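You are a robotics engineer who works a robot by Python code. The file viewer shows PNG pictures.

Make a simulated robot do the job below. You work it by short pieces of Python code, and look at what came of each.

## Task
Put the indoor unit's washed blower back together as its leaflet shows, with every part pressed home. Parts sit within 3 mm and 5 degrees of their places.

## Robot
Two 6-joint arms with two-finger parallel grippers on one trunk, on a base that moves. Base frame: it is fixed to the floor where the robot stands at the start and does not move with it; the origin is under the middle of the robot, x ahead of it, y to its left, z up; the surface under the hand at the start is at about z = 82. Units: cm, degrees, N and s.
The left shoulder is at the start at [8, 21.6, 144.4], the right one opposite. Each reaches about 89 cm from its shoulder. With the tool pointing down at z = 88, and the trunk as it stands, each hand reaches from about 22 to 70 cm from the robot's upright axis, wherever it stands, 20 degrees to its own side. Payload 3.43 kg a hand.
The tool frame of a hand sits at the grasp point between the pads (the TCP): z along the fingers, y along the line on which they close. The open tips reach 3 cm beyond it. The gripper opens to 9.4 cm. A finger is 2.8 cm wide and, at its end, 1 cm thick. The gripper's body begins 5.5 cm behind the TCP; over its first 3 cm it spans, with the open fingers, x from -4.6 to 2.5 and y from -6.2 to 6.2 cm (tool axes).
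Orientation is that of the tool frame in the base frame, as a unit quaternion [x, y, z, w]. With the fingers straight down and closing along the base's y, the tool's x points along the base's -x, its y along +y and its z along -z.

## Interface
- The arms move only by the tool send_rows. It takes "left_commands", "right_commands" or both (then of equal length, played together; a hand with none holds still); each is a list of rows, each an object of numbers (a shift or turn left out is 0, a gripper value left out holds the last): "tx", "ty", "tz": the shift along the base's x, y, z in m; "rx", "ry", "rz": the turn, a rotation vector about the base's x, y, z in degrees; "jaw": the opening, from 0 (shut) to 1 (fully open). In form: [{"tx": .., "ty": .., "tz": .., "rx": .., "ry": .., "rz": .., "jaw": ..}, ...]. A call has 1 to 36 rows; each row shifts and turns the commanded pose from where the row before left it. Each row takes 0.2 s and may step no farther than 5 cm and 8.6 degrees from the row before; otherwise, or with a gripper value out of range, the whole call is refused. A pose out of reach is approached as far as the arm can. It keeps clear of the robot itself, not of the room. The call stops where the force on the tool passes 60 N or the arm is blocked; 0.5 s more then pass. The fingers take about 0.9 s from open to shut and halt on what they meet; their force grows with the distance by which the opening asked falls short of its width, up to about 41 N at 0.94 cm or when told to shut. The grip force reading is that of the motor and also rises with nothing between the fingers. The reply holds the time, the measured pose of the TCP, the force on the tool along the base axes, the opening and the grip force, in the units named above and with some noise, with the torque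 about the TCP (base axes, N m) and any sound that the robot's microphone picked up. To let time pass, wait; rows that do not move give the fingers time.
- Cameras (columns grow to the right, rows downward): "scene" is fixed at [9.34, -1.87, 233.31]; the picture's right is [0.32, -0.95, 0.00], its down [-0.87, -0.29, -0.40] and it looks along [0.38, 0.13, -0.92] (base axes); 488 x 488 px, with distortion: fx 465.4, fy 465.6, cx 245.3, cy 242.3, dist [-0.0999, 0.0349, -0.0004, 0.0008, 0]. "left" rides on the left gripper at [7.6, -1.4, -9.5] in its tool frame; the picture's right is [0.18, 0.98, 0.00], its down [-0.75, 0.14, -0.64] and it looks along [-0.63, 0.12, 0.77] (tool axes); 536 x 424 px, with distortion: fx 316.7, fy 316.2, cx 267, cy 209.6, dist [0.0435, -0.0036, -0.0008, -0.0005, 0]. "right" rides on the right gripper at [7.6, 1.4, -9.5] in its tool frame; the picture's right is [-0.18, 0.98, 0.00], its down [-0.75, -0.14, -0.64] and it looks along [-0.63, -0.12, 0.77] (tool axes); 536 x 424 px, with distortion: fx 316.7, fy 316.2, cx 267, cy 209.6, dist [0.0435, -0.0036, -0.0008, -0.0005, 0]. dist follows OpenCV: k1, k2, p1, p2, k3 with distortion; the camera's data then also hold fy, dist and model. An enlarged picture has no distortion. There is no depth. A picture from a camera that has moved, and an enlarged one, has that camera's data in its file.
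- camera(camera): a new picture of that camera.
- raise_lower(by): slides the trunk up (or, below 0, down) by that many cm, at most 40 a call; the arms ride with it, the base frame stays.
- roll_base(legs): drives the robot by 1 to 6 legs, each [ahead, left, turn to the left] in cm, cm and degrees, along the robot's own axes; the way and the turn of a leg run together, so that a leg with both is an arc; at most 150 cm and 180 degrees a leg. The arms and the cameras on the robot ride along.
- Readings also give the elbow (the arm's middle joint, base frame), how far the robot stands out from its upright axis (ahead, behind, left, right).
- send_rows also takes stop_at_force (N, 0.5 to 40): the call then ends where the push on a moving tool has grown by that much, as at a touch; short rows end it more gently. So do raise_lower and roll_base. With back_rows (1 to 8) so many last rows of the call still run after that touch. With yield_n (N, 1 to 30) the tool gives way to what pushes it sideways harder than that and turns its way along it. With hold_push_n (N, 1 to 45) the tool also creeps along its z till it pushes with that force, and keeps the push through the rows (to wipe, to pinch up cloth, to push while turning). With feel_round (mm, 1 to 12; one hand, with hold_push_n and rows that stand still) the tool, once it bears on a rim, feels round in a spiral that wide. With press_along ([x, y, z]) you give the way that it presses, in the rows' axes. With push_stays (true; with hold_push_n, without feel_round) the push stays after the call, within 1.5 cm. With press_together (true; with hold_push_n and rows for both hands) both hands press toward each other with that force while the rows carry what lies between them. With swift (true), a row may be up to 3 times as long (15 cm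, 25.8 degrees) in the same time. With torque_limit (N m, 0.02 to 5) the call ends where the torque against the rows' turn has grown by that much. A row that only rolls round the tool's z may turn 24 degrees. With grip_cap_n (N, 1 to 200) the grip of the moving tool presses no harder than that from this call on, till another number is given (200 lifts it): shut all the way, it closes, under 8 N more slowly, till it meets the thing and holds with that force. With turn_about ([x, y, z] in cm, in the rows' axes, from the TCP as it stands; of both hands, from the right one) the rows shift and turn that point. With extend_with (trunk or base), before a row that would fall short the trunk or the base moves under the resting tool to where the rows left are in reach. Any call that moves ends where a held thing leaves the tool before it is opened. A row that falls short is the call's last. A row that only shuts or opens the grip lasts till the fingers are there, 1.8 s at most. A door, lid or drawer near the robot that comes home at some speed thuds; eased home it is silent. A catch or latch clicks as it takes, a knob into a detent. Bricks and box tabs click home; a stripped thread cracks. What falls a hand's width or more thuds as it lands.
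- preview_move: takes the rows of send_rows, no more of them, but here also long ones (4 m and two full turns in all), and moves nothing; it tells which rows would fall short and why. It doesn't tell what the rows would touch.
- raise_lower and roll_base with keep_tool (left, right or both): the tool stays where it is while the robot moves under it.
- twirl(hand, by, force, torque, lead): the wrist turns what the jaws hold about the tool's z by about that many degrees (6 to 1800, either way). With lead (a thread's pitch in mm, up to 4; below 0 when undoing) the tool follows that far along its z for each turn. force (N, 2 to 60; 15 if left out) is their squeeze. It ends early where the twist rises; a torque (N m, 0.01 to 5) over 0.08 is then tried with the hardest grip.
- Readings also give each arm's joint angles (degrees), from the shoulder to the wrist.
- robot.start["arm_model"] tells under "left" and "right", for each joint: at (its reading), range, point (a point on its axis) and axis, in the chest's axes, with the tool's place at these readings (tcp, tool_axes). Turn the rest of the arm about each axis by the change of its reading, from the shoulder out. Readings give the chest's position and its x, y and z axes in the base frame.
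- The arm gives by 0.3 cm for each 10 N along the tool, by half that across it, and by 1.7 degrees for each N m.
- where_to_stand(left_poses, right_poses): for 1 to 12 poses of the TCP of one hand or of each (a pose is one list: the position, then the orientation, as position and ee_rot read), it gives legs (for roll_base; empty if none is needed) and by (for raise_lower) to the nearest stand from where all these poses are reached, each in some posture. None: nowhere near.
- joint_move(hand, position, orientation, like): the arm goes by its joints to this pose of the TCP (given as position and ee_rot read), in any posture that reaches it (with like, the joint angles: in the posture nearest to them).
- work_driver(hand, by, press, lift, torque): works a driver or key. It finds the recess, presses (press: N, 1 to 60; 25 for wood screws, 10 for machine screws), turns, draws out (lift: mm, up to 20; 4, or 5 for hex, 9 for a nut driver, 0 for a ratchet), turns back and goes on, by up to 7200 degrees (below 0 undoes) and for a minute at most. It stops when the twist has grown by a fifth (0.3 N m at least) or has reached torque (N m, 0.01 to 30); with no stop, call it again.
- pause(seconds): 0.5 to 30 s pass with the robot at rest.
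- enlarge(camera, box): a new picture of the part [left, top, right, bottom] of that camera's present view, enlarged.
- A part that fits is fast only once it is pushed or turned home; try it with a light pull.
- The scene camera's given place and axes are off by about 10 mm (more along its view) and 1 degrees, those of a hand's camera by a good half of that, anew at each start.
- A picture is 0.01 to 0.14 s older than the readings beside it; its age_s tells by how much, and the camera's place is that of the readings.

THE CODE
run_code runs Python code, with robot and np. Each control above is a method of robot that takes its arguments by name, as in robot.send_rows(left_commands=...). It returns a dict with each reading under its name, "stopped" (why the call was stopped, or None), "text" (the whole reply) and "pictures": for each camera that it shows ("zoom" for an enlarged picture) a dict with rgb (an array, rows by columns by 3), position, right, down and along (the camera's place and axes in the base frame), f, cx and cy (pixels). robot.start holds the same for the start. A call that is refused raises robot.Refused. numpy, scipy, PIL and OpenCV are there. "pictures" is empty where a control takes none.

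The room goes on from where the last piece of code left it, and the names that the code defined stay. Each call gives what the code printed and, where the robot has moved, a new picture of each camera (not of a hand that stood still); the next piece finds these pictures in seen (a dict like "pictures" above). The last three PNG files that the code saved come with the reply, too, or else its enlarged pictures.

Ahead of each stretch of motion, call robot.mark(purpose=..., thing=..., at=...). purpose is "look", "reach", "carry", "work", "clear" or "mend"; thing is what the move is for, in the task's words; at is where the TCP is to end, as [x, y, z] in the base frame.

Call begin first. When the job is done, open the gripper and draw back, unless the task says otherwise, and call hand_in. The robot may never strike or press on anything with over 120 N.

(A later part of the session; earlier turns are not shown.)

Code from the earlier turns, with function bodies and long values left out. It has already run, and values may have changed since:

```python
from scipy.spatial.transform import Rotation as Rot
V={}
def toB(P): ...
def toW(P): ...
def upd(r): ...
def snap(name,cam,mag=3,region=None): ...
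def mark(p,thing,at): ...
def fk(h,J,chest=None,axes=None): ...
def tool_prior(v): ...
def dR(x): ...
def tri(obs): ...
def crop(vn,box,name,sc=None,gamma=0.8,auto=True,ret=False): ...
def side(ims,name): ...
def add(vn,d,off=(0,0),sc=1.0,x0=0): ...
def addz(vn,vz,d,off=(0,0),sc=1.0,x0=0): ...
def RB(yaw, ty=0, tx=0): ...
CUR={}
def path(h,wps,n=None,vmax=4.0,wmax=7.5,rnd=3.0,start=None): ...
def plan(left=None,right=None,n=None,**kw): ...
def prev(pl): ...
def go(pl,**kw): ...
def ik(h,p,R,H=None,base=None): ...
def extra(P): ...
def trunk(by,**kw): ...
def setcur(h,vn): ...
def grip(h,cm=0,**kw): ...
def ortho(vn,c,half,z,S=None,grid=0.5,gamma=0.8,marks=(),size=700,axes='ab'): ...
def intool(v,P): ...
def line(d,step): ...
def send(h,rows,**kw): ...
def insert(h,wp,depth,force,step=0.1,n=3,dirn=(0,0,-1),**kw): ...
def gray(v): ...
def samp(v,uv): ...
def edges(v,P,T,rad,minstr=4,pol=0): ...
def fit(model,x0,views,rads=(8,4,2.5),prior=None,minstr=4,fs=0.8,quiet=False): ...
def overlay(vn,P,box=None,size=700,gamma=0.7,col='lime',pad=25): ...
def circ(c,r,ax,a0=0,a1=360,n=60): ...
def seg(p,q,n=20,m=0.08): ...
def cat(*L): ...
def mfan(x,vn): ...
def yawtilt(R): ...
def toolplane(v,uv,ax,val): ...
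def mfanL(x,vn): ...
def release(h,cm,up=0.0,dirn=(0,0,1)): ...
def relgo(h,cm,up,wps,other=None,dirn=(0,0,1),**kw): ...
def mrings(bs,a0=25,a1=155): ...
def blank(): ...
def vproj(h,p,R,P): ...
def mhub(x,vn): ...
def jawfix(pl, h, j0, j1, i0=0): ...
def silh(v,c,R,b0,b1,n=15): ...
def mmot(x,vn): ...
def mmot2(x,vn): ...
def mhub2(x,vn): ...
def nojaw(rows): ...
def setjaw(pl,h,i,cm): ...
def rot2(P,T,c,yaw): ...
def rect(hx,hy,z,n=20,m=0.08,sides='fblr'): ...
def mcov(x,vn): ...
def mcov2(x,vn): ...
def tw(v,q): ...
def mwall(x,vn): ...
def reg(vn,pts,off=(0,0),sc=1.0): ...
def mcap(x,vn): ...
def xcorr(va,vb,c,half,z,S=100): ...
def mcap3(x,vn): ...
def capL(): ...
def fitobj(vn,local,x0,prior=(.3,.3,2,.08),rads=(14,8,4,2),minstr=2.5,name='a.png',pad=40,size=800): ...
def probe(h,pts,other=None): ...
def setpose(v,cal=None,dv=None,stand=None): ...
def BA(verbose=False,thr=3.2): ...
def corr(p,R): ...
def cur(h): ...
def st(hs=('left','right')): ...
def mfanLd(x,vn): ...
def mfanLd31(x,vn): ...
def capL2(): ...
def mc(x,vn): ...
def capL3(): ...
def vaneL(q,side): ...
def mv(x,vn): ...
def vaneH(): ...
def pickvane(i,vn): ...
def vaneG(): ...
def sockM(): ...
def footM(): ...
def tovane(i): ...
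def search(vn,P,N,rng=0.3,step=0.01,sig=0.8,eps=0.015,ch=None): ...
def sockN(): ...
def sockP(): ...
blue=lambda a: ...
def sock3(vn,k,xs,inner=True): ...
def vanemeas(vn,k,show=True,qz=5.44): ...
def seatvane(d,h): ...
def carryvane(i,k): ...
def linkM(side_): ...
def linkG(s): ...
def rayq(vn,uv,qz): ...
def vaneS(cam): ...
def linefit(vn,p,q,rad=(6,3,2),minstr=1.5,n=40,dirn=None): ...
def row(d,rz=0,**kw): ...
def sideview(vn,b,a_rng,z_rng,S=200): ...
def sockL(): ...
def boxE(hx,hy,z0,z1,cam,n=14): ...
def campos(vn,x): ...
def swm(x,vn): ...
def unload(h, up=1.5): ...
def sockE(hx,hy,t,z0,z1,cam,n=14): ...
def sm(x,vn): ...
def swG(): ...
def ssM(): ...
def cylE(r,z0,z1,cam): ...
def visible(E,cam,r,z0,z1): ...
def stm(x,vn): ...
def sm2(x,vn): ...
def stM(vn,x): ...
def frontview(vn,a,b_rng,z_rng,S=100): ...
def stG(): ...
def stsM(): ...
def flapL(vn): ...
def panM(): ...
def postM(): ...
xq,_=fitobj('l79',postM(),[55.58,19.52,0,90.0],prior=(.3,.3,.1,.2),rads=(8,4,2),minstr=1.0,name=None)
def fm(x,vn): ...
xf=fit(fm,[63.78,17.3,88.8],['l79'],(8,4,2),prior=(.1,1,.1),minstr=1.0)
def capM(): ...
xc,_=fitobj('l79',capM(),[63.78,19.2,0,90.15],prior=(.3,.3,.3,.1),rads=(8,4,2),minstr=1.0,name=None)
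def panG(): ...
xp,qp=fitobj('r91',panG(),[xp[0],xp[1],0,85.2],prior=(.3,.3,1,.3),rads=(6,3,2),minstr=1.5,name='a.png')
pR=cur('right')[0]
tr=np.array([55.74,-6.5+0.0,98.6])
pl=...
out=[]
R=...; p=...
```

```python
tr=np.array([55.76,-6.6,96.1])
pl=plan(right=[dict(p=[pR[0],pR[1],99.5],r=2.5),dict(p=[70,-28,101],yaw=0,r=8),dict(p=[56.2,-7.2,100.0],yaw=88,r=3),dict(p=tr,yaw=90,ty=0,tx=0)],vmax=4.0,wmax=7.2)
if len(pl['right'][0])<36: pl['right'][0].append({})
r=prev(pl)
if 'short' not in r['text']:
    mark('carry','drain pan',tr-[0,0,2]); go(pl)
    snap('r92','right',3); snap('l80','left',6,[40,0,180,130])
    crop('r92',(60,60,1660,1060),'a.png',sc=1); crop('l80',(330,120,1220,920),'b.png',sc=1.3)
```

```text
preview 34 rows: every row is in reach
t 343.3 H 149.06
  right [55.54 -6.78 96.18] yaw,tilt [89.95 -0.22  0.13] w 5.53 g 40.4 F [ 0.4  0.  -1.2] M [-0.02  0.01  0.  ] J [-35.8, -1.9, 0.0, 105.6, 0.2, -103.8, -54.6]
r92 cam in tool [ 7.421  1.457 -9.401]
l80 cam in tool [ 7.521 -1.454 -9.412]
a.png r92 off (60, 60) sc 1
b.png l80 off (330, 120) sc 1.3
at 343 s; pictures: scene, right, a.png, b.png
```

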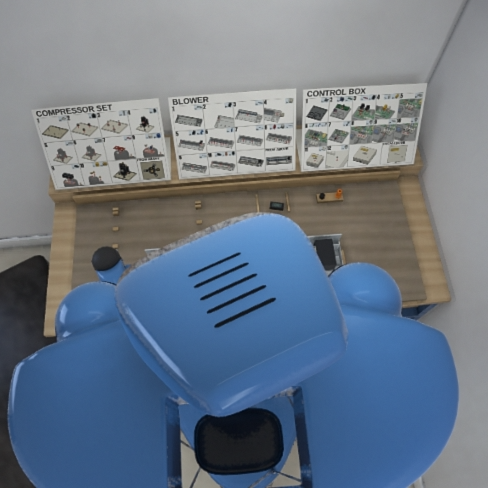

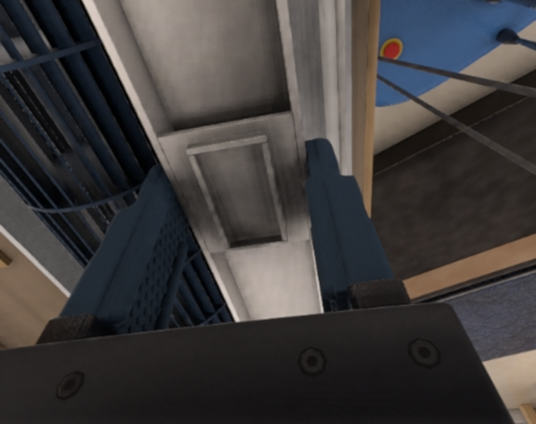

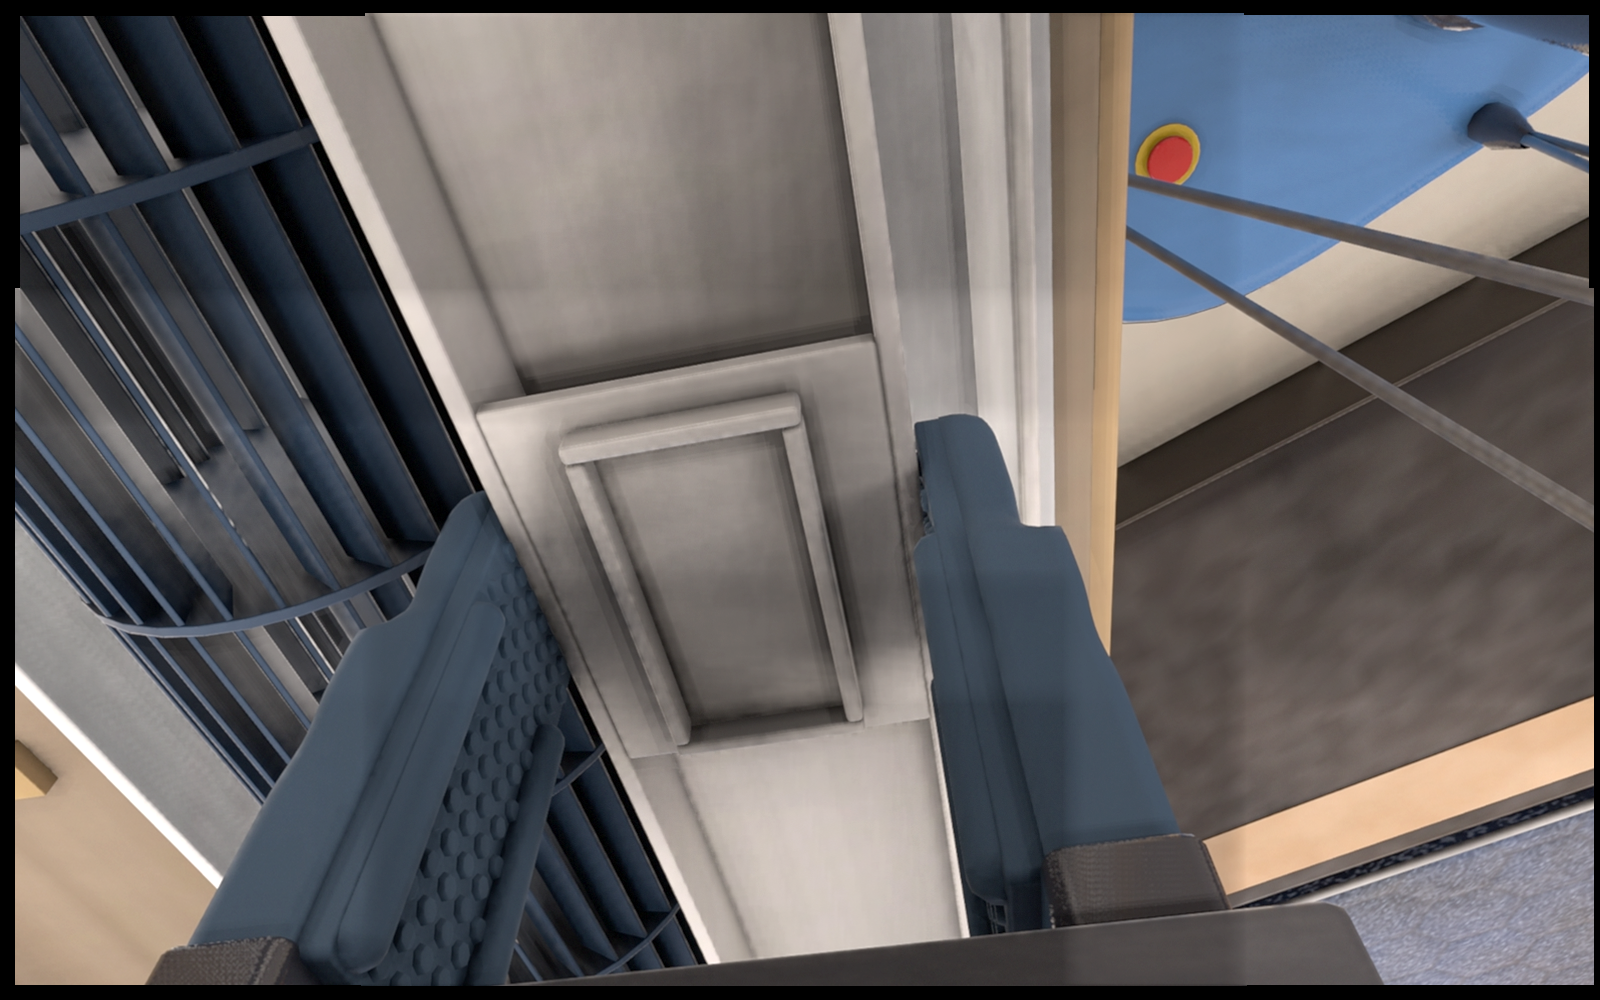

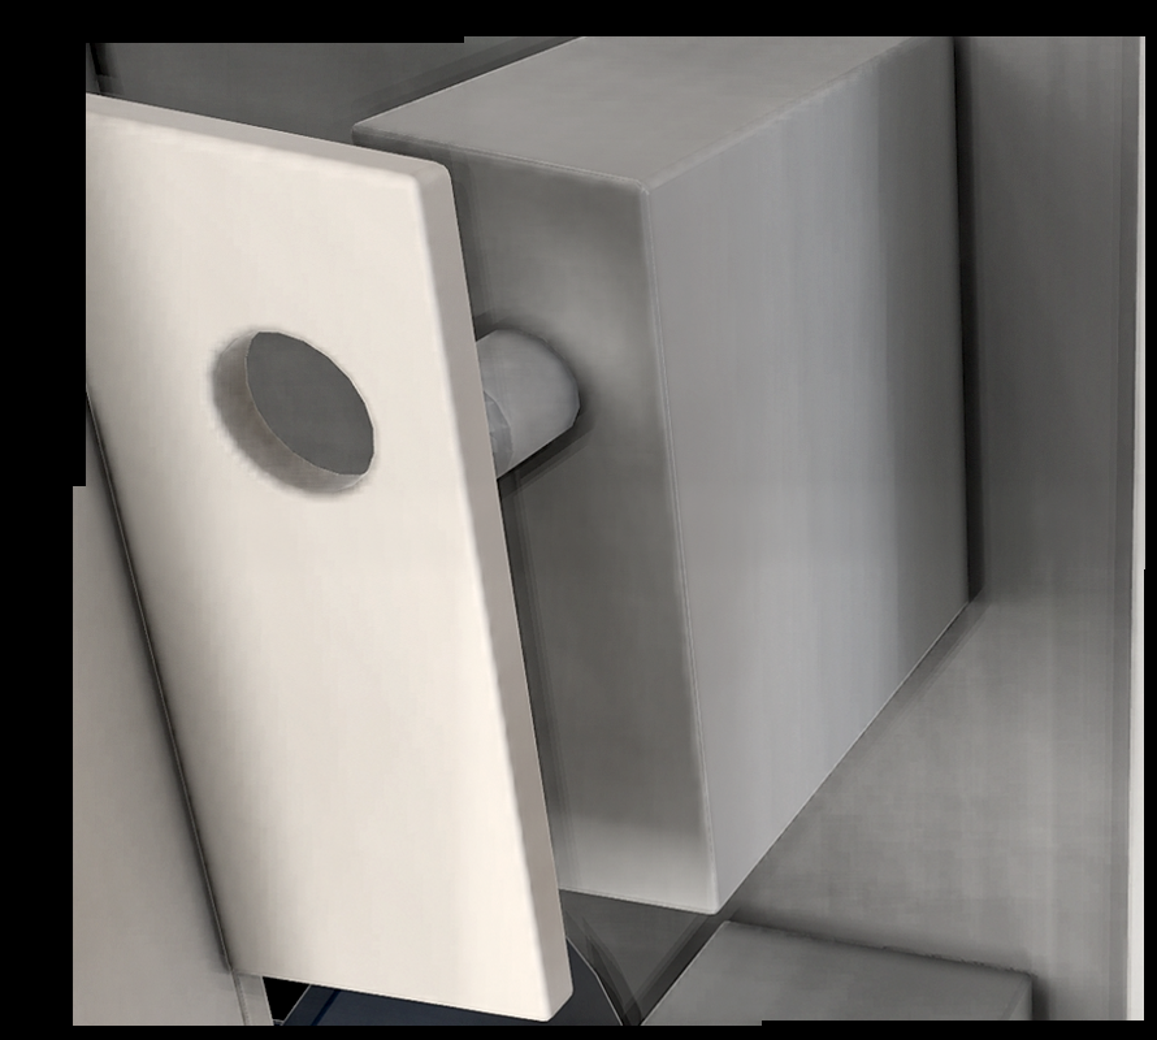

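```python
def earM():
    # origin: hole centre on the ear's underside
    return cat(seg([-1.2,-0.8,0.02],[-1.2,0.7,0.02],20),seg([-1.1,0.8,0.02],[3.5,0.8,0.02],30),seg([3.6,-0.9,0.28],[3.6,0.7,0.28],20),circ([0,0,0.3],0.37,'z',100,190,n=14),circ([0,0,0.01],0.36,'z',-80,10,n=14))
def postN(): return cat(seg([-2.2,-0.3,-0.03],[-2.2,0.75,-0.03],14),seg([-2.1,0.8,-0.03],[2.1,0.8,-0.03],24),seg([2.2,0.1,-0.02],[2.2,0.75,-0.02],14),seg([2.2,0.8,-0.3],[2.2,0.8,-5.5],16),seg([-2.2,-0.8,-0.2],[-2.2,-0.8,-1.2],8),circ([-1.0,0,0.02],0.3,'z',70,190,n=14))
def panmeas(lv,rv):
    T=toB(V[rv]['Tp']) if 'Tp' in V[rv] else (setpose(V[rv]) or toB(V[rv]['Tp']))
    xq,_=fitobj(lv,postN(),[55.54,19.45,0,89.97],prior=(.3,.3,.1,.02),rads=(6,3,2),minstr=0.8,name=None)
    xe,_=fitobj(lv,earM(),[T[0]-1.2,T[1]+26.1,0,T[2]-4.1],prior=(.3,.3,.3,.3),rads=(20,10,5,3,2),minstr=0.8,name=None)
    overlay(lv,np.r_[rot2(*postN(),xq[:2],xq[2])[0]+[0,0,xq[3]],rot2(*earM(),xe[:2],xe[2])[0]+[0,0,xe[3]]],size=900).save('a.png')
    print('pin - hole',xq[0]-1.0-xe[0],xq[1]-xe[1],'ear above post',xe[3]-xq[3])
    zt=T[2]-1.95
    fe=linefit(rv,[48.76,T[1]-5,83.3],[48.76,T[1]+2,83.3],rad=(10,4,2)); f1=linefit(rv,[T[0]-2.8,T[1]-6,zt],[T[0]-2.8,T[1]-1.8,zt],rad=(6,3,2),minstr=0.8); f2=linefit(rv,[T[0]+2.8,T[1]-6,zt],[T[0]+2.8,T[1]-1.6,zt],rad=(6,3,2))
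    f3=linefit(rv,[T[0]+2.8,T[1]+4,zt],[T[0]+2.8,T[1]+10,zt],rad=(6,3,2))
    print(T,fe,f1,f2,f3,sep='\n')
panmeas('l80','r92')
ortho('r92',(56,-5),(10,9),83.3,S=55).save('b.png')
```

```text
fit [55.58  19.427  0.046 89.909] n {'l80': 88} med 0.21
 in tool [ 1.684 -8.678  5.721] tool [57.268 28.085 95.658] [-0.053  0.04   0.181]
fit [54.071 19.426  0.515 92.248] n {'l80': 78} med 0.09
 in tool [ 3.191 -8.673  3.38 ] tool [57.268 28.085 95.658] [-0.053  0.04   0.181]
pin - hole 0.5090418388465778 0.0010879658813962578 ear above post 2.3397236385742843
[55.527 -6.747 96.161]
(array([ 48.778, -11.747,  83.3  ]), array([48.771, -4.747, 83.3  ]), np.float64(90.06344192369461))
(array([ 52.783, -12.747,  94.211]), array([52.748, -8.547, 94.211]), np.float64(90.48817107068467))
(array([ 58.367, -12.747,  94.211]), array([58.34 , -8.347, 94.211]), np.float64(90.35657820216531))
(array([58.308, -2.747, 94.211]), array([58.266,  3.253, 94.211]), np.float64(90.3944021945358))
at 343 s; pictures: a.png, b.png
```

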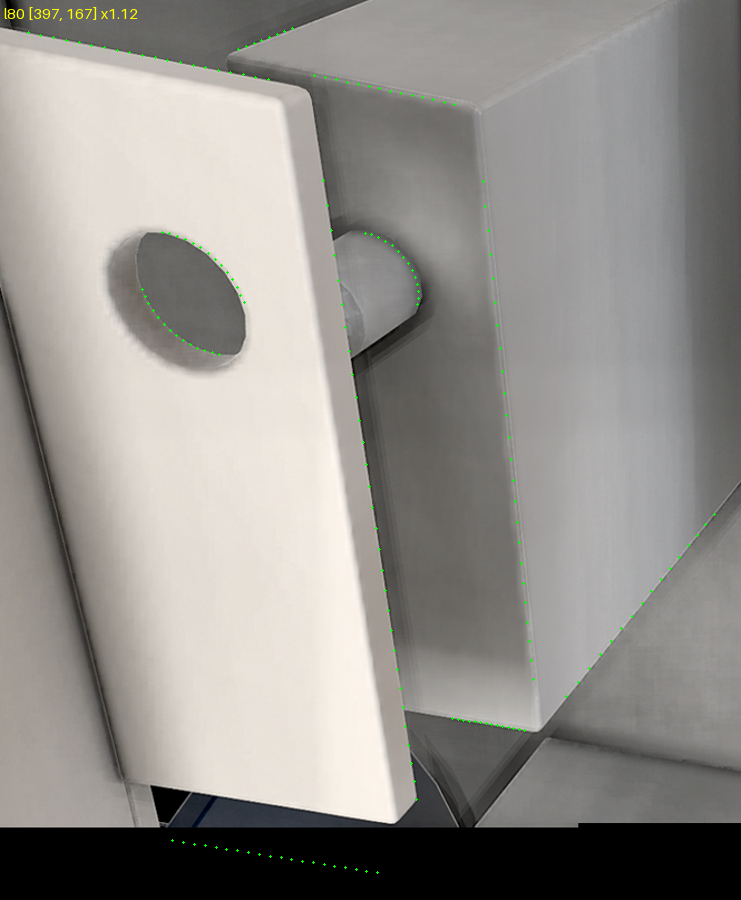

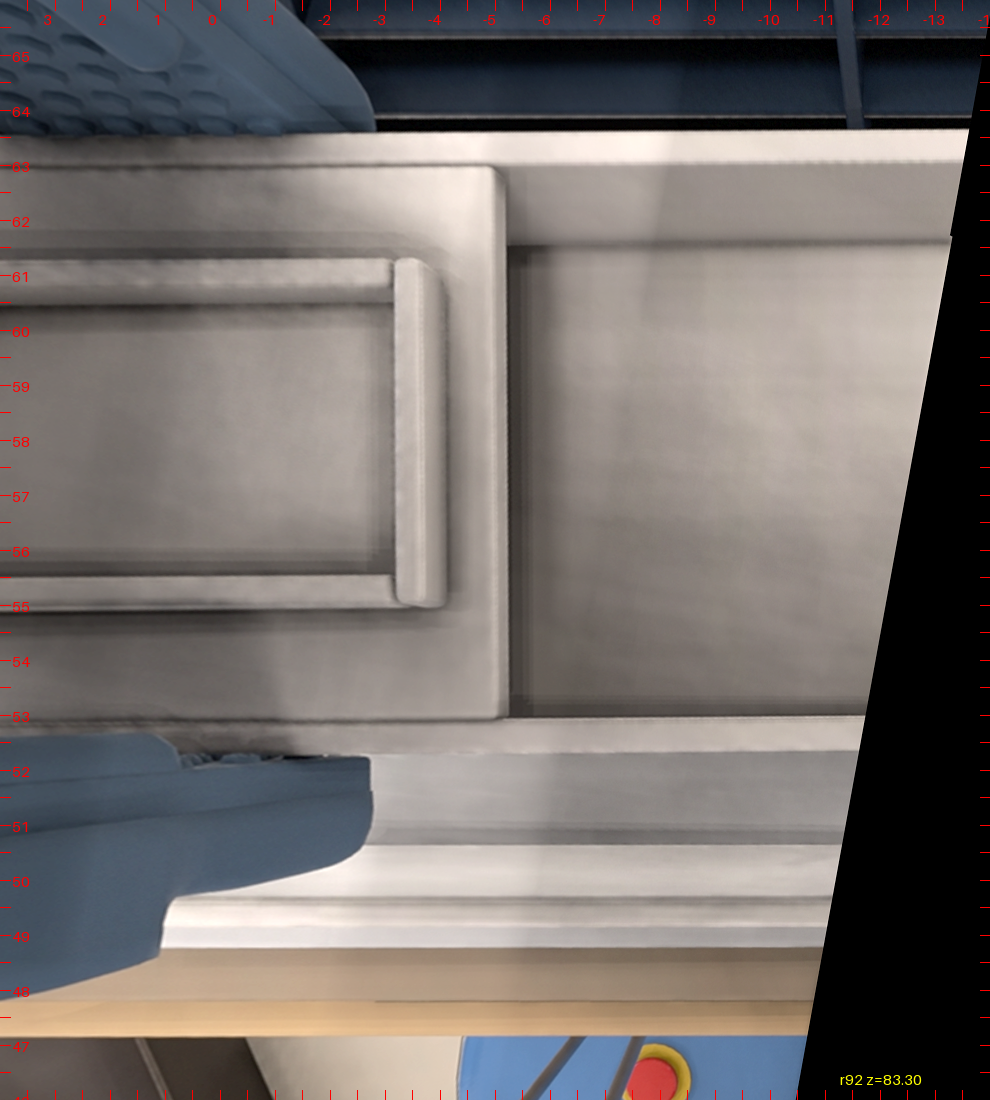

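```python
def earM():
    return cat(seg([-1.2,-0.8,0.02],[-1.2,0.7,0.02],20),seg([-1.1,0.8,0.02],[3.1,0.8,0.02],30),seg([3.2,-0.9,0.28],[3.2,0.7,0.28],20),circ([0,0,0.3],0.37,'z',100,190,n=14),circ([0,0,0.01],0.36,'z',-80,10,n=14))
panmeas('l80','r92')
```

```text
fit [55.58  19.427  0.046 89.909] n {'l80': 88} med 0.21
 in tool [ 1.684 -8.678  5.721] tool [57.268 28.085 95.658] [-0.053  0.04   0.181]
fit [54.074 19.422  0.524 92.24 ] n {'l80': 98} med 0.09
 in tool [ 3.189 -8.677  3.389] tool [57.268 28.085 95.658] [-0.053  0.04   0.181]
pin - hole 0.5068059153112046 0.004811228589378658 ear above post 2.331150942232526
[55.527 -6.747 96.161]
(array([ 48.778, -11.747,  83.3  ]), array([48.771, -4.747, 83.3  ]), np.float64(90.06344192369461))
(array([ 52.783, -12.747,  94.211]), array([52.748, -8.547, 94.211]), np.float64(90.48817107068467))
(array([ 58.367, -12.747,  94.211]), array([58.34 , -8.347, 94.211]), np.float64(90.35657820216531))
(array([58.308, -2.747, 94.211]), array([58.266,  3.253, 94.211]), np.float64(90.3944021945358))
at 343 s; pictures: a.png
```

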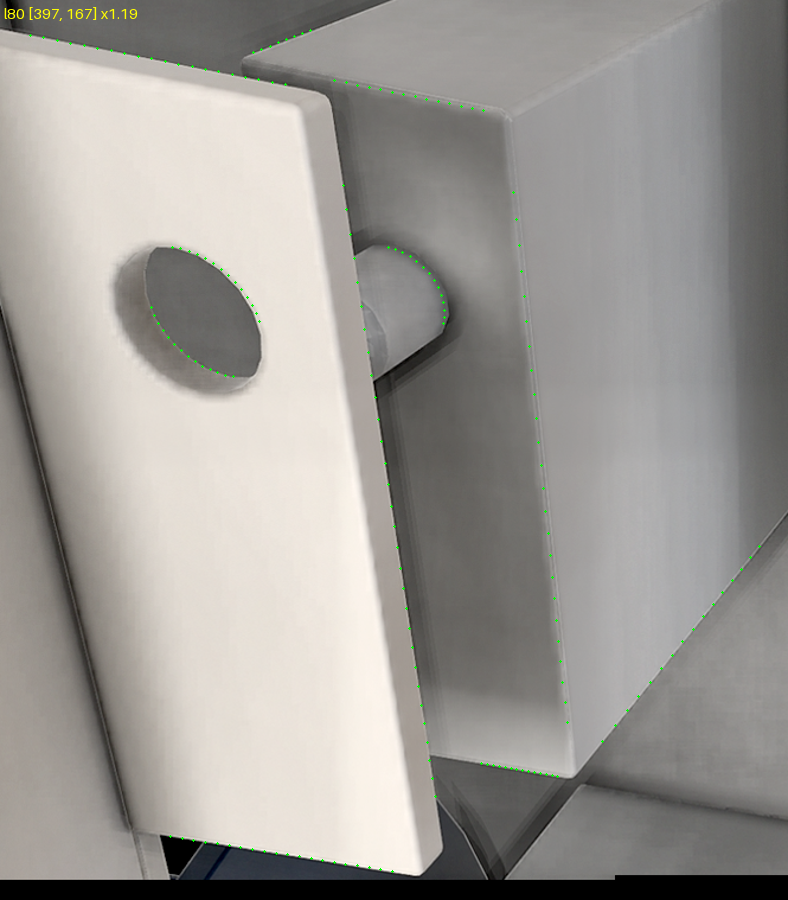

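```python
def rowr(d,rot):
    r_=row(d); w=toW(np.array(rot,float)); r_.update(rx=float(w[0]),ry=float(w[1]),rz=float(w[2])); return r_
mark('work','drain pan',[55.76,-6.6,94.1])
r=send('right',[rowr([0.12,0,-0.25],[-0.17,0,-0.21]),rowr([0.11,0,-0.25],[-0.17,0,-0.21]),{},{}])
snap('r93','right',3); snap('l81','left',6,[40,0,180,130]); panmeas('l81','r93')
```

```text
t 344.2 H 149.06
  right [55.84 -6.81 95.79] yaw,tilt [89.95 -0.1  -0.48] w 5.53 g 41.6 F [ 0.1  0.6 -1.6] M [ 0.04  0.01 -0.01] J [-35.8, -1.6, 0.0, 104.5, -0.3, -103.1, -54.7]
r93 cam in tool [ 7.549  1.374 -9.305]
l81 cam in tool [ 7.517 -1.445 -9.412]
fit [55.582 19.396  0.324 89.902] n {'l81': 85} med 0.23
 in tool [ 1.679 -8.701  5.727] tool [57.265 28.078 95.658] [-0.053  0.04   0.181]
fit [54.397 19.395  0.407 91.608] n {'l81': 98} med 0.07
 in tool [ 2.863 -8.698  4.021] tool [57.265 28.078 95.658] [-0.053  0.04   0.181]
pin - hole 0.1850929386342628 0.0012080178154292298 ear above post 1.7056598168236974
[55.855 -6.794 95.758]
(array([ 48.778, -11.794,  83.3  ]), array([48.771, -4.794, 83.3  ]), np.float64(90.05596886960588))
(array([ 53.105, -12.794,  93.808]), array([53.078, -8.594, 93.808]), np.float64(90.36867228065148))
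(array([ 58.707, -12.794,  93.808]), array([58.678, -8.394, 93.808]), np.float64(90.3722974743862))
(array([58.642, -2.794, 93.808]), array([58.595,  3.206, 93.808]), np.float64(90.44900049557629))
at 344 s; pictures: scene, right, a.png
```

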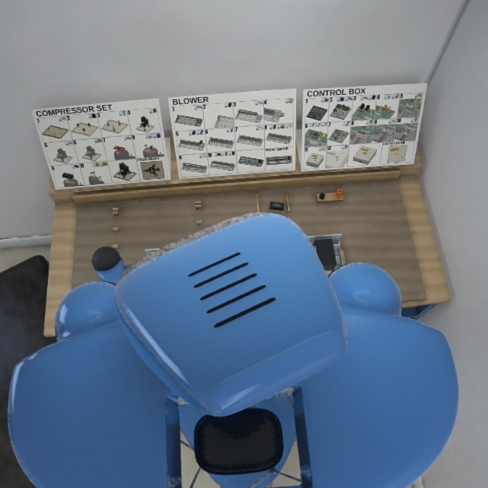

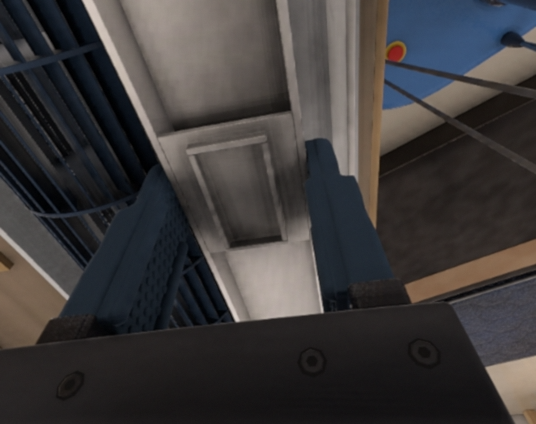

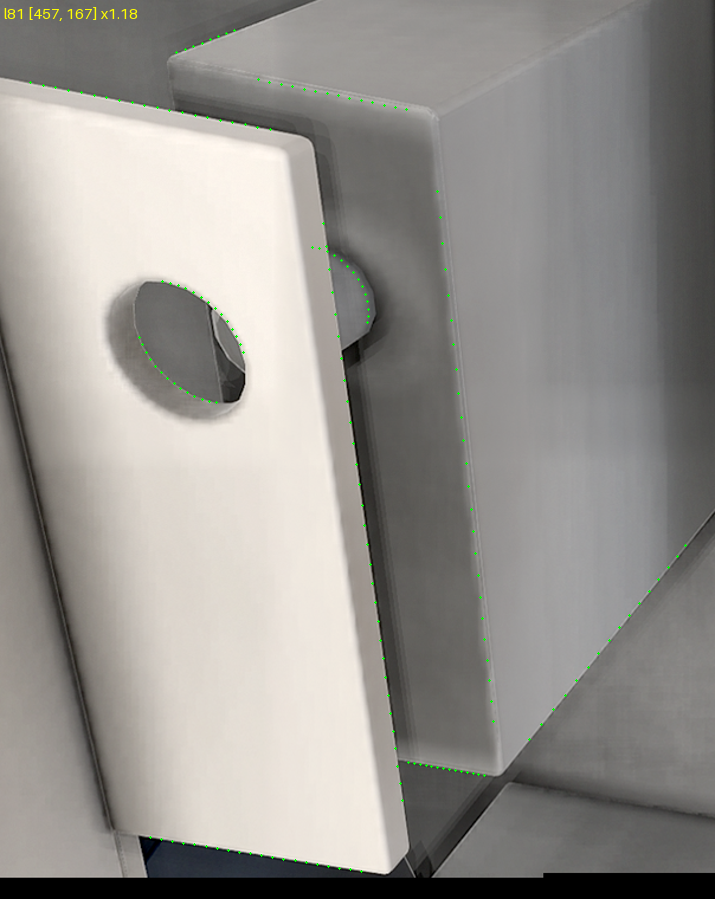

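```python
r=send('right',[rowr([0,0.02,-0.15],[0,0,-0.14]),rowr([-0.02,0.02,-0.15],[0,0,-0.12]),{},{}])
snap('r94','right',3); snap('l82','left',6,[40,0,180,130]); panmeas('l82','r94')
snap('r86c','right',3,[0,0,100,100]) if False else None
side([ortho('r78b',(55.6,-32.5),(2.7,1.5),z,S=130) for z in (90.0,91.0)],'b.png')
```

```text
t 345.1 H 149.06
  right [55.78 -6.54 95.5 ] yaw,tilt [89.38 -0.1  -0.47] w 5.53 g 40.6 F [-0.1  0.3 -1.4] M [-0.02 -0.02  0.01] J [-35.9, -1.6, 0.0, 103.9, -0.3, -102.5, -54.0]
r94 cam in tool [ 7.68   1.405 -9.304]
l82 cam in tool [ 7.512 -1.458 -9.402]
fit [55.552 19.45  -0.091 89.969] n {'l82': 78} med 0.4
 in tool [ 1.711 -8.645  5.669] tool [57.266 28.075 95.666] [-0.052  0.042  0.183]
fit [54.627 19.493 -0.084 91.306] n {'l82': 92} med 0.07
 in tool [ 2.635 -8.599  4.331] tool [57.266 28.075 95.666] [-0.052  0.042  0.183]
pin - hole -0.07500147902382537 -0.042854163621228736 ear above post 1.336999906475711
[55.783 -6.551 95.467]
(array([ 48.746, -11.551,  83.3  ]), array([48.735, -4.551, 83.3  ]), np.float64(90.09039817508453))
(array([ 52.987, -12.551,  93.517]), array([52.995, -8.351, 93.517]), np.float64(89.90028369408995))
(array([ 58.601, -12.551,  93.517]), array([58.601, -8.151, 93.517]), np.float64(90.00129204255167))
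(array([58.604, -2.551, 93.517]), array([58.603,  3.449, 93.517]), np.float64(90.00942029950488))
at 345 s; pictures: scene, right, a.png, b.png
```

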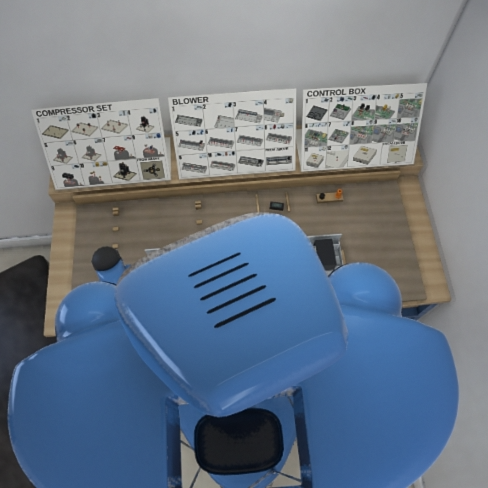

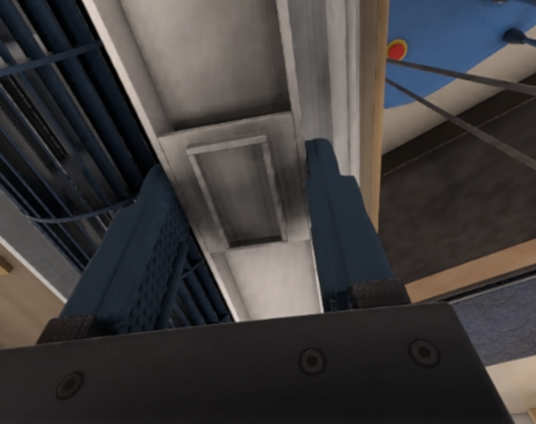

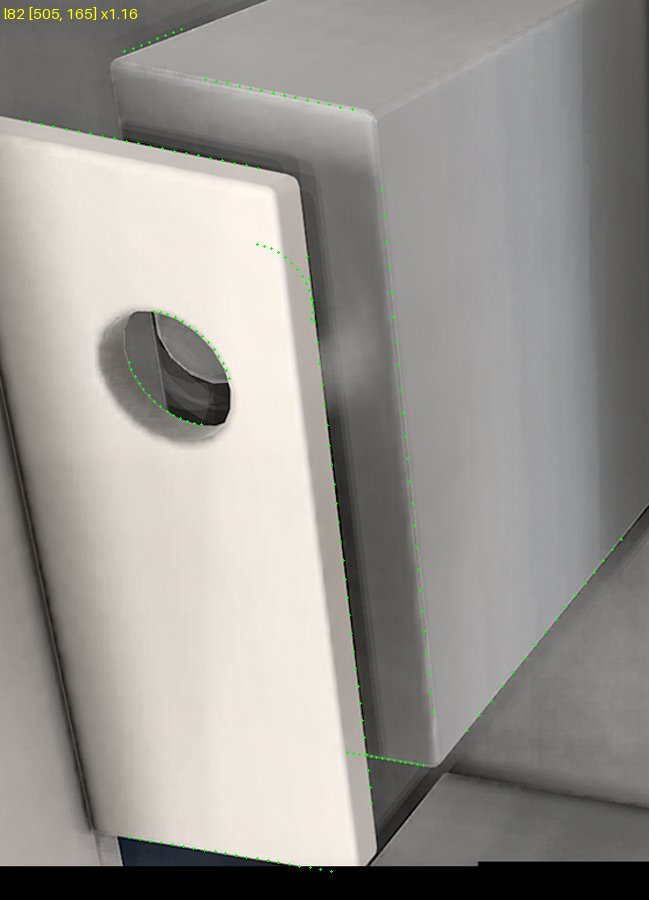

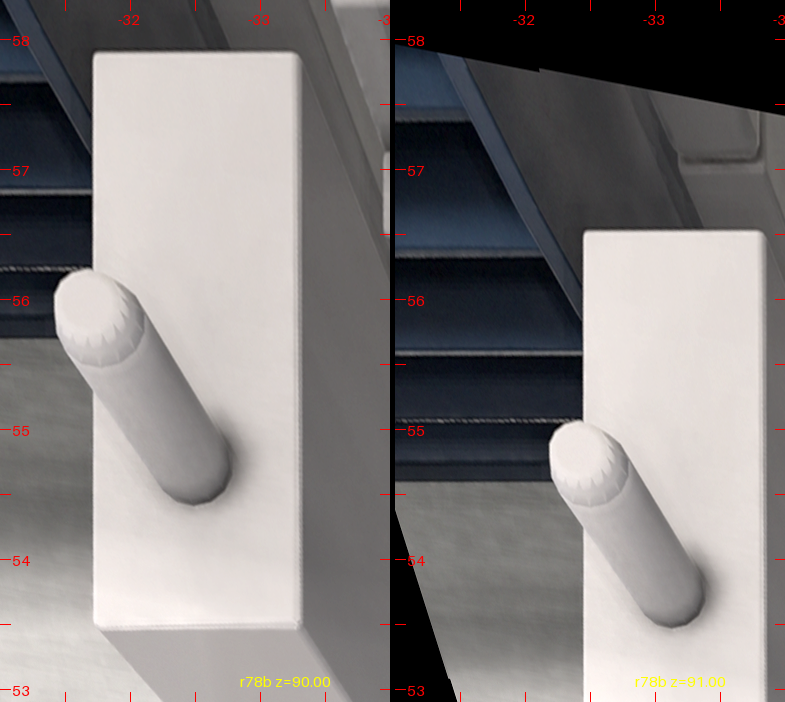

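```python
r=send('right',[row([-0.04,-0.04,-0.15])]+[{} for _ in range(11)],hold_push_n=20,yield_n=1.5)
snap('r95','right',3); snap('l83','left',6,[40,0,180,130])
crop('l83',(330,120,1220,920),'b.png',sc=1.1); crop('r95',(60,260,1260,1060),'a.png',sc=1.1)
```

```text
t 347.7 H 149.05
  right [55.83 -6.57 94.23] yaw,tilt [89.53  0.03 -0.25] w 5.53 g 40.9 F [-1.2 -0.9 15.6] M [-0.45  0.35  0.  ] J [-35.8, -1.6, 0.0, 101.6, -0.2, -100.2, -54.2]
  >> heard: snap
r95 cam in tool [ 7.699  1.42  -9.427]

Python died in this piece (out of memory, or a crash in a library). The names are as they were before it; the robot is as its last call left it.
at 348 s; pictures: scene, right, 1685_zoom.png, 1686_zoom.png, 1687_zoom.png
```

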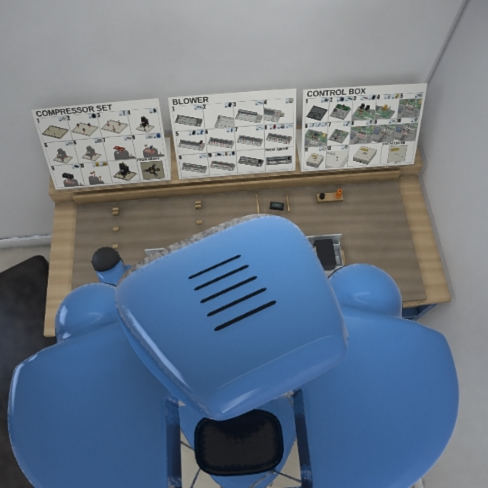

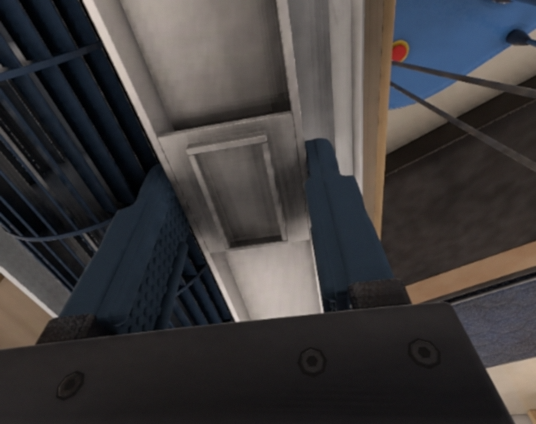

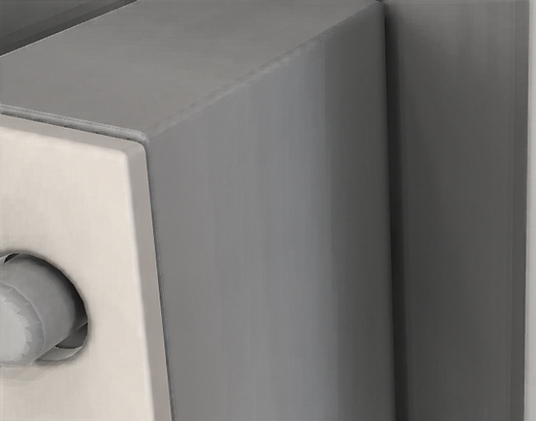

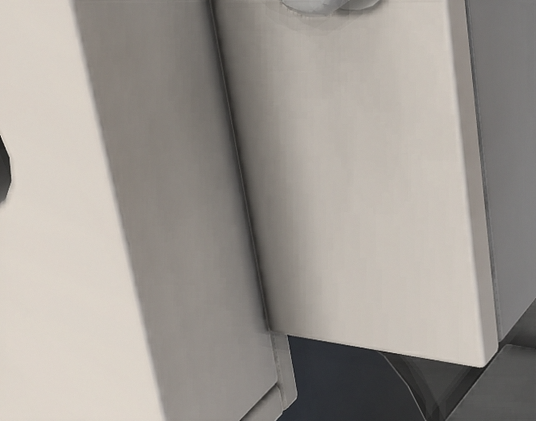

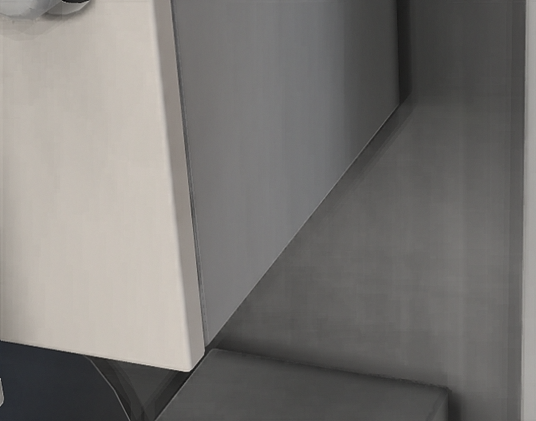

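```python
import gc
keep={'r1','r80','r81','r90','r91','l79','s10','r94','r78b'}
for k in list(V):
    if k not in keep: del V[k]
gc.collect()
r=upd(robot.camera(camera='left')); print('left_position' in r); CUR.clear(); st()
snap('l83','left',6,[40,0,180,130]); crop('l83',(330,120,1220,920),'b.png',sc=1.1)
```

```text
False
t 345.1 H 149.06
  left [57.24 28.08 95.68] yaw,tilt [ 0.06 -0.09  0.14] w 1.79 g 0.1 F [ 0.3 -0.1  0.2] M [-0.01 -0.    0.01] J [21.7, -6.5, 0.0, 109.4, -0.2, -102.9, -21.3]
  right [55.78 -6.54 95.5 ] yaw,tilt [89.38 -0.1  -0.47] w 5.53 g 40.6 F [-0.1  0.3 -1.4] M [-0.02 -0.02  0.01] J [-35.9, -1.6, 0.0, 103.9, -0.3, -102.5, -54.0]
l83 cam in tool [ 7.532 -1.405 -9.372]
b.png l83 off (330, 120) sc 1.1
at 348 s; pictures: b.png
```

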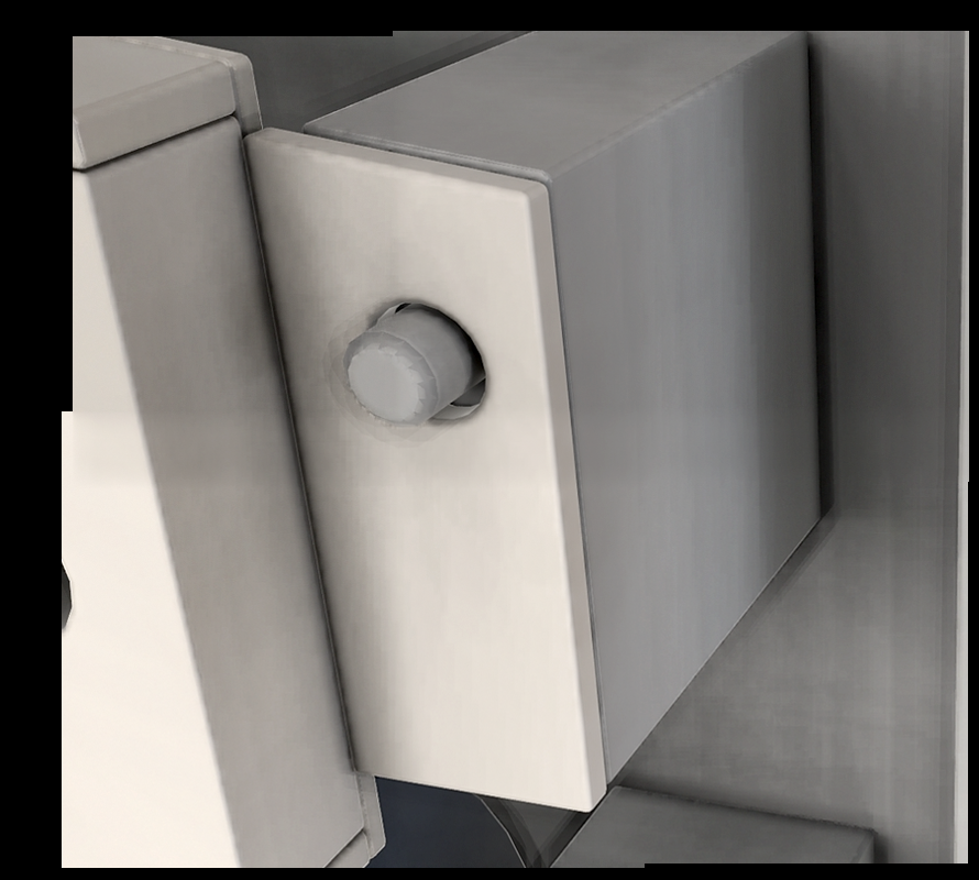

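```python
r=send('right',[{} for _ in range(5)],hold_push_n=27,yield_n=1.5)
mark('clear','drain pan',cur('right')[0]+[0,0,4])
r=send('right',[{} for _ in range(6)],hold_push_n=3,yield_n=1.5)
r=grip('right',5.9)
snap('r95','right',3); crop('r95',(60,260,1260,1060),'a.png',sc=1.1)
```

```text
t 349.0 H 149.05
  right [55.82 -6.58 94.23] yaw,tilt [89.53  0.1   0.06] w 5.52 g 40.8 F [-0.  -1.4 24.3] M [-0.46  0.39  0.03] J [-35.7, -1.8, 0.0, 101.7, -0.1, -100.0, -54.3]
t 350.4 H 149.1
  right [55.81 -6.59 94.23] yaw,tilt [89.63  0.1   0.06] w 5.52 g 40.4 F [1.  1.8 4.6] M [-0.38  0.46  0.01] J [-35.8, -2.1, 0.0, 102.2, 0.0, -99.8, -54.3]
t 351.7 H 148.98
  right [55.8  -6.66 94.15] yaw,tilt [89.63  0.61  0.53] w 5.94 g 0.0 F [-0.8  0.5  1.9] M [-0.    0.04  0.01] J [-35.8, -2.6, 0.0, 102.6, 0.1, -99.1, -54.3]
r95 cam in tool [ 7.659  1.358 -9.267]
a.png r95 off (60, 260) sc 1.1
at 352 s; pictures: scene, right, a.png
```

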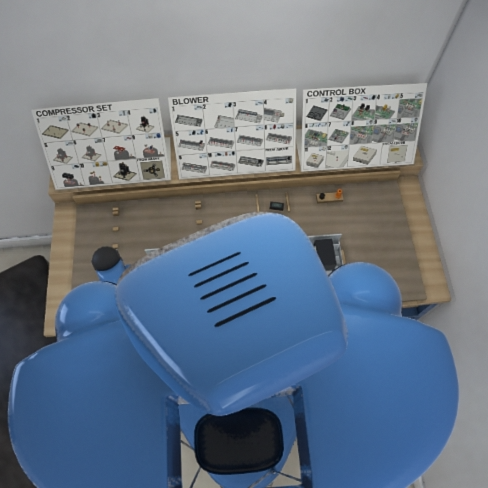

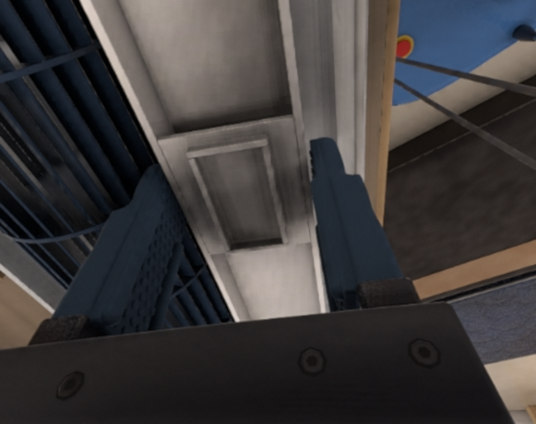

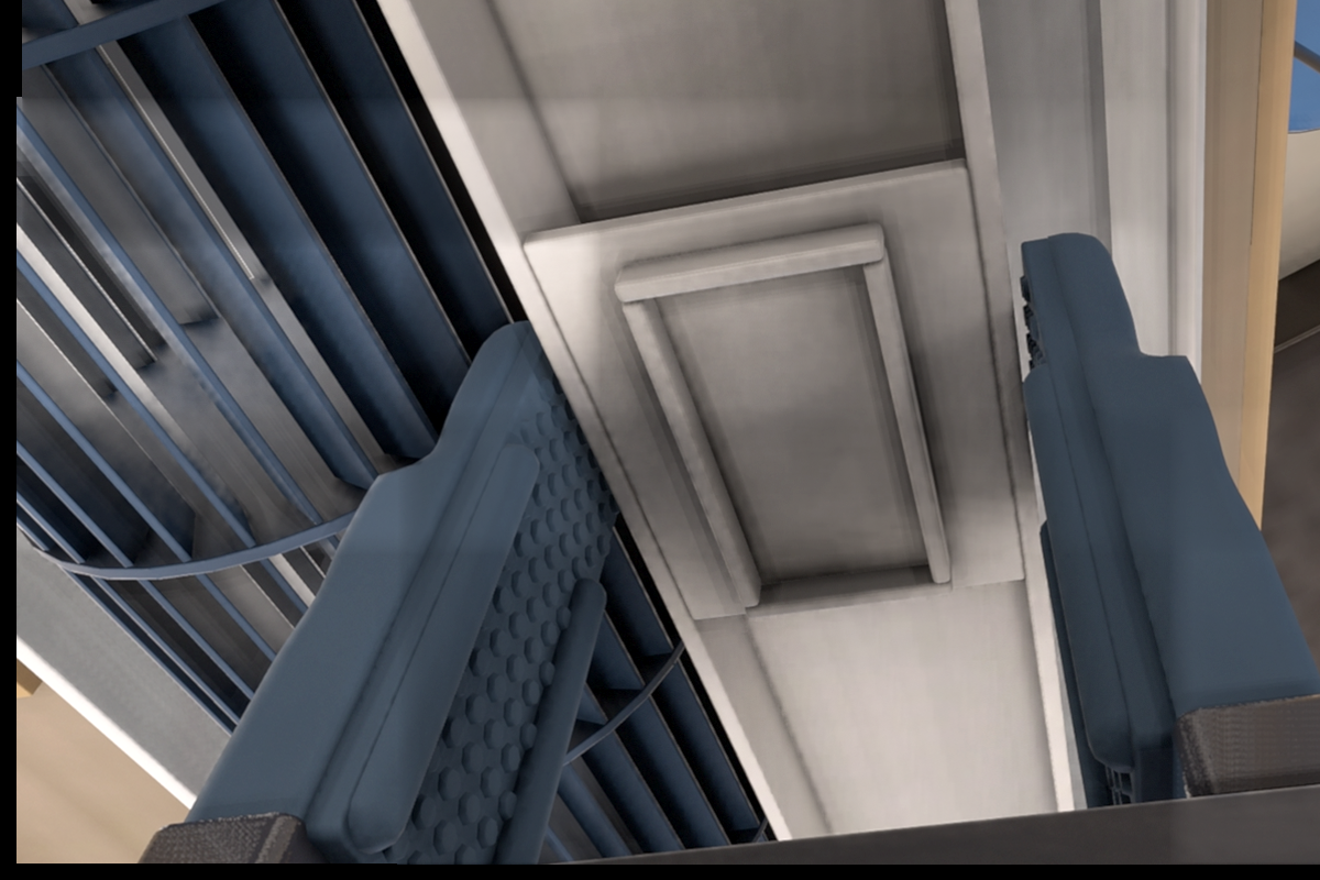

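```python
x0=[86.7,-23.6,-12,1.2,2.5,84.4]; c0=campos('r1',x0)
def dm(x,vn): return rot2(*boxE(x[3],x[4],83.1,x[5],c0),x[:2],x[2])
DP=fit(dm,x0,['r1'],(10,5,3,2),prior=(1,1,10,.2,.2,.4),minstr=1.5)
side([overlay('r1',dm(DP,0)[0],size=600),crop('r90',(1280,450,1680,1060),None,1.3,ret=True),crop('r91',(1350,580,1680,1200),None,1.3,ret=True)],'a.png')
side([ortho('r91',(77.36,-35.96),(2.2,3.6),z,S=120) for z in (85.27,85.8)],'b.png')
for b in (15,16,16.6,17.3):
    pl=plan(right=[dict(d=[0,0,5]),dict(p=[55.75,b,99],yaw=0,ty=0,tx=0),dict(p=[55.75,b,96.5])]); print(b,end=' '); prev(pl)
```

```text
fit [ 86.92  -23.744 -12.357   1.155   2.476  84.649] n {'r1': 103} med 0.15
15 preview 18 rows: every row is in reach
16 preview 18 rows: right hand would fall short: row 16, 17 (row 16: the arm would meet the robot's body; short by 0.6 cm and 2.0 degrees; no clear posture reaches the last pose from here; it does with the base 0.0 cm ahead and 10.0 to the left; it does with the tool turned by [-6.0, 14.0, 0.0] degrees about the base axes; with extend_with the robot looks for a place from which the rows are in reach)
16.6 preview 18 rows: right hand would fall short: row 16, 17 (row 16: the arm would meet the robot's body; short by 1.0 cm and 4.0 degrees; no clear posture reaches the last pose from here; it does with the base 0.0 cm ahead and 10.0 to the left; it does with the tool turned by [-6.0, 14.0, 0.0] degrees about the base axes; with extend_with the robot looks for a place from which the rows are in reach)
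17.3 preview 18 rows: right hand would fall short: row 15, 16, 17 (row 15: the arm would meet the robot's body; short by 0.9 cm and 3.0 degrees; no clear posture reaches the last pose from here; it does with the base 0.0 cm ahead and 10.0 to the left; it does with the tool turned by [5.0, 14.0, 0.0] degrees about the base axes; with extend_with the robot looks for a place from which the rows are in reach)
at 352 s; pictures: scene, a.png, b.png
```

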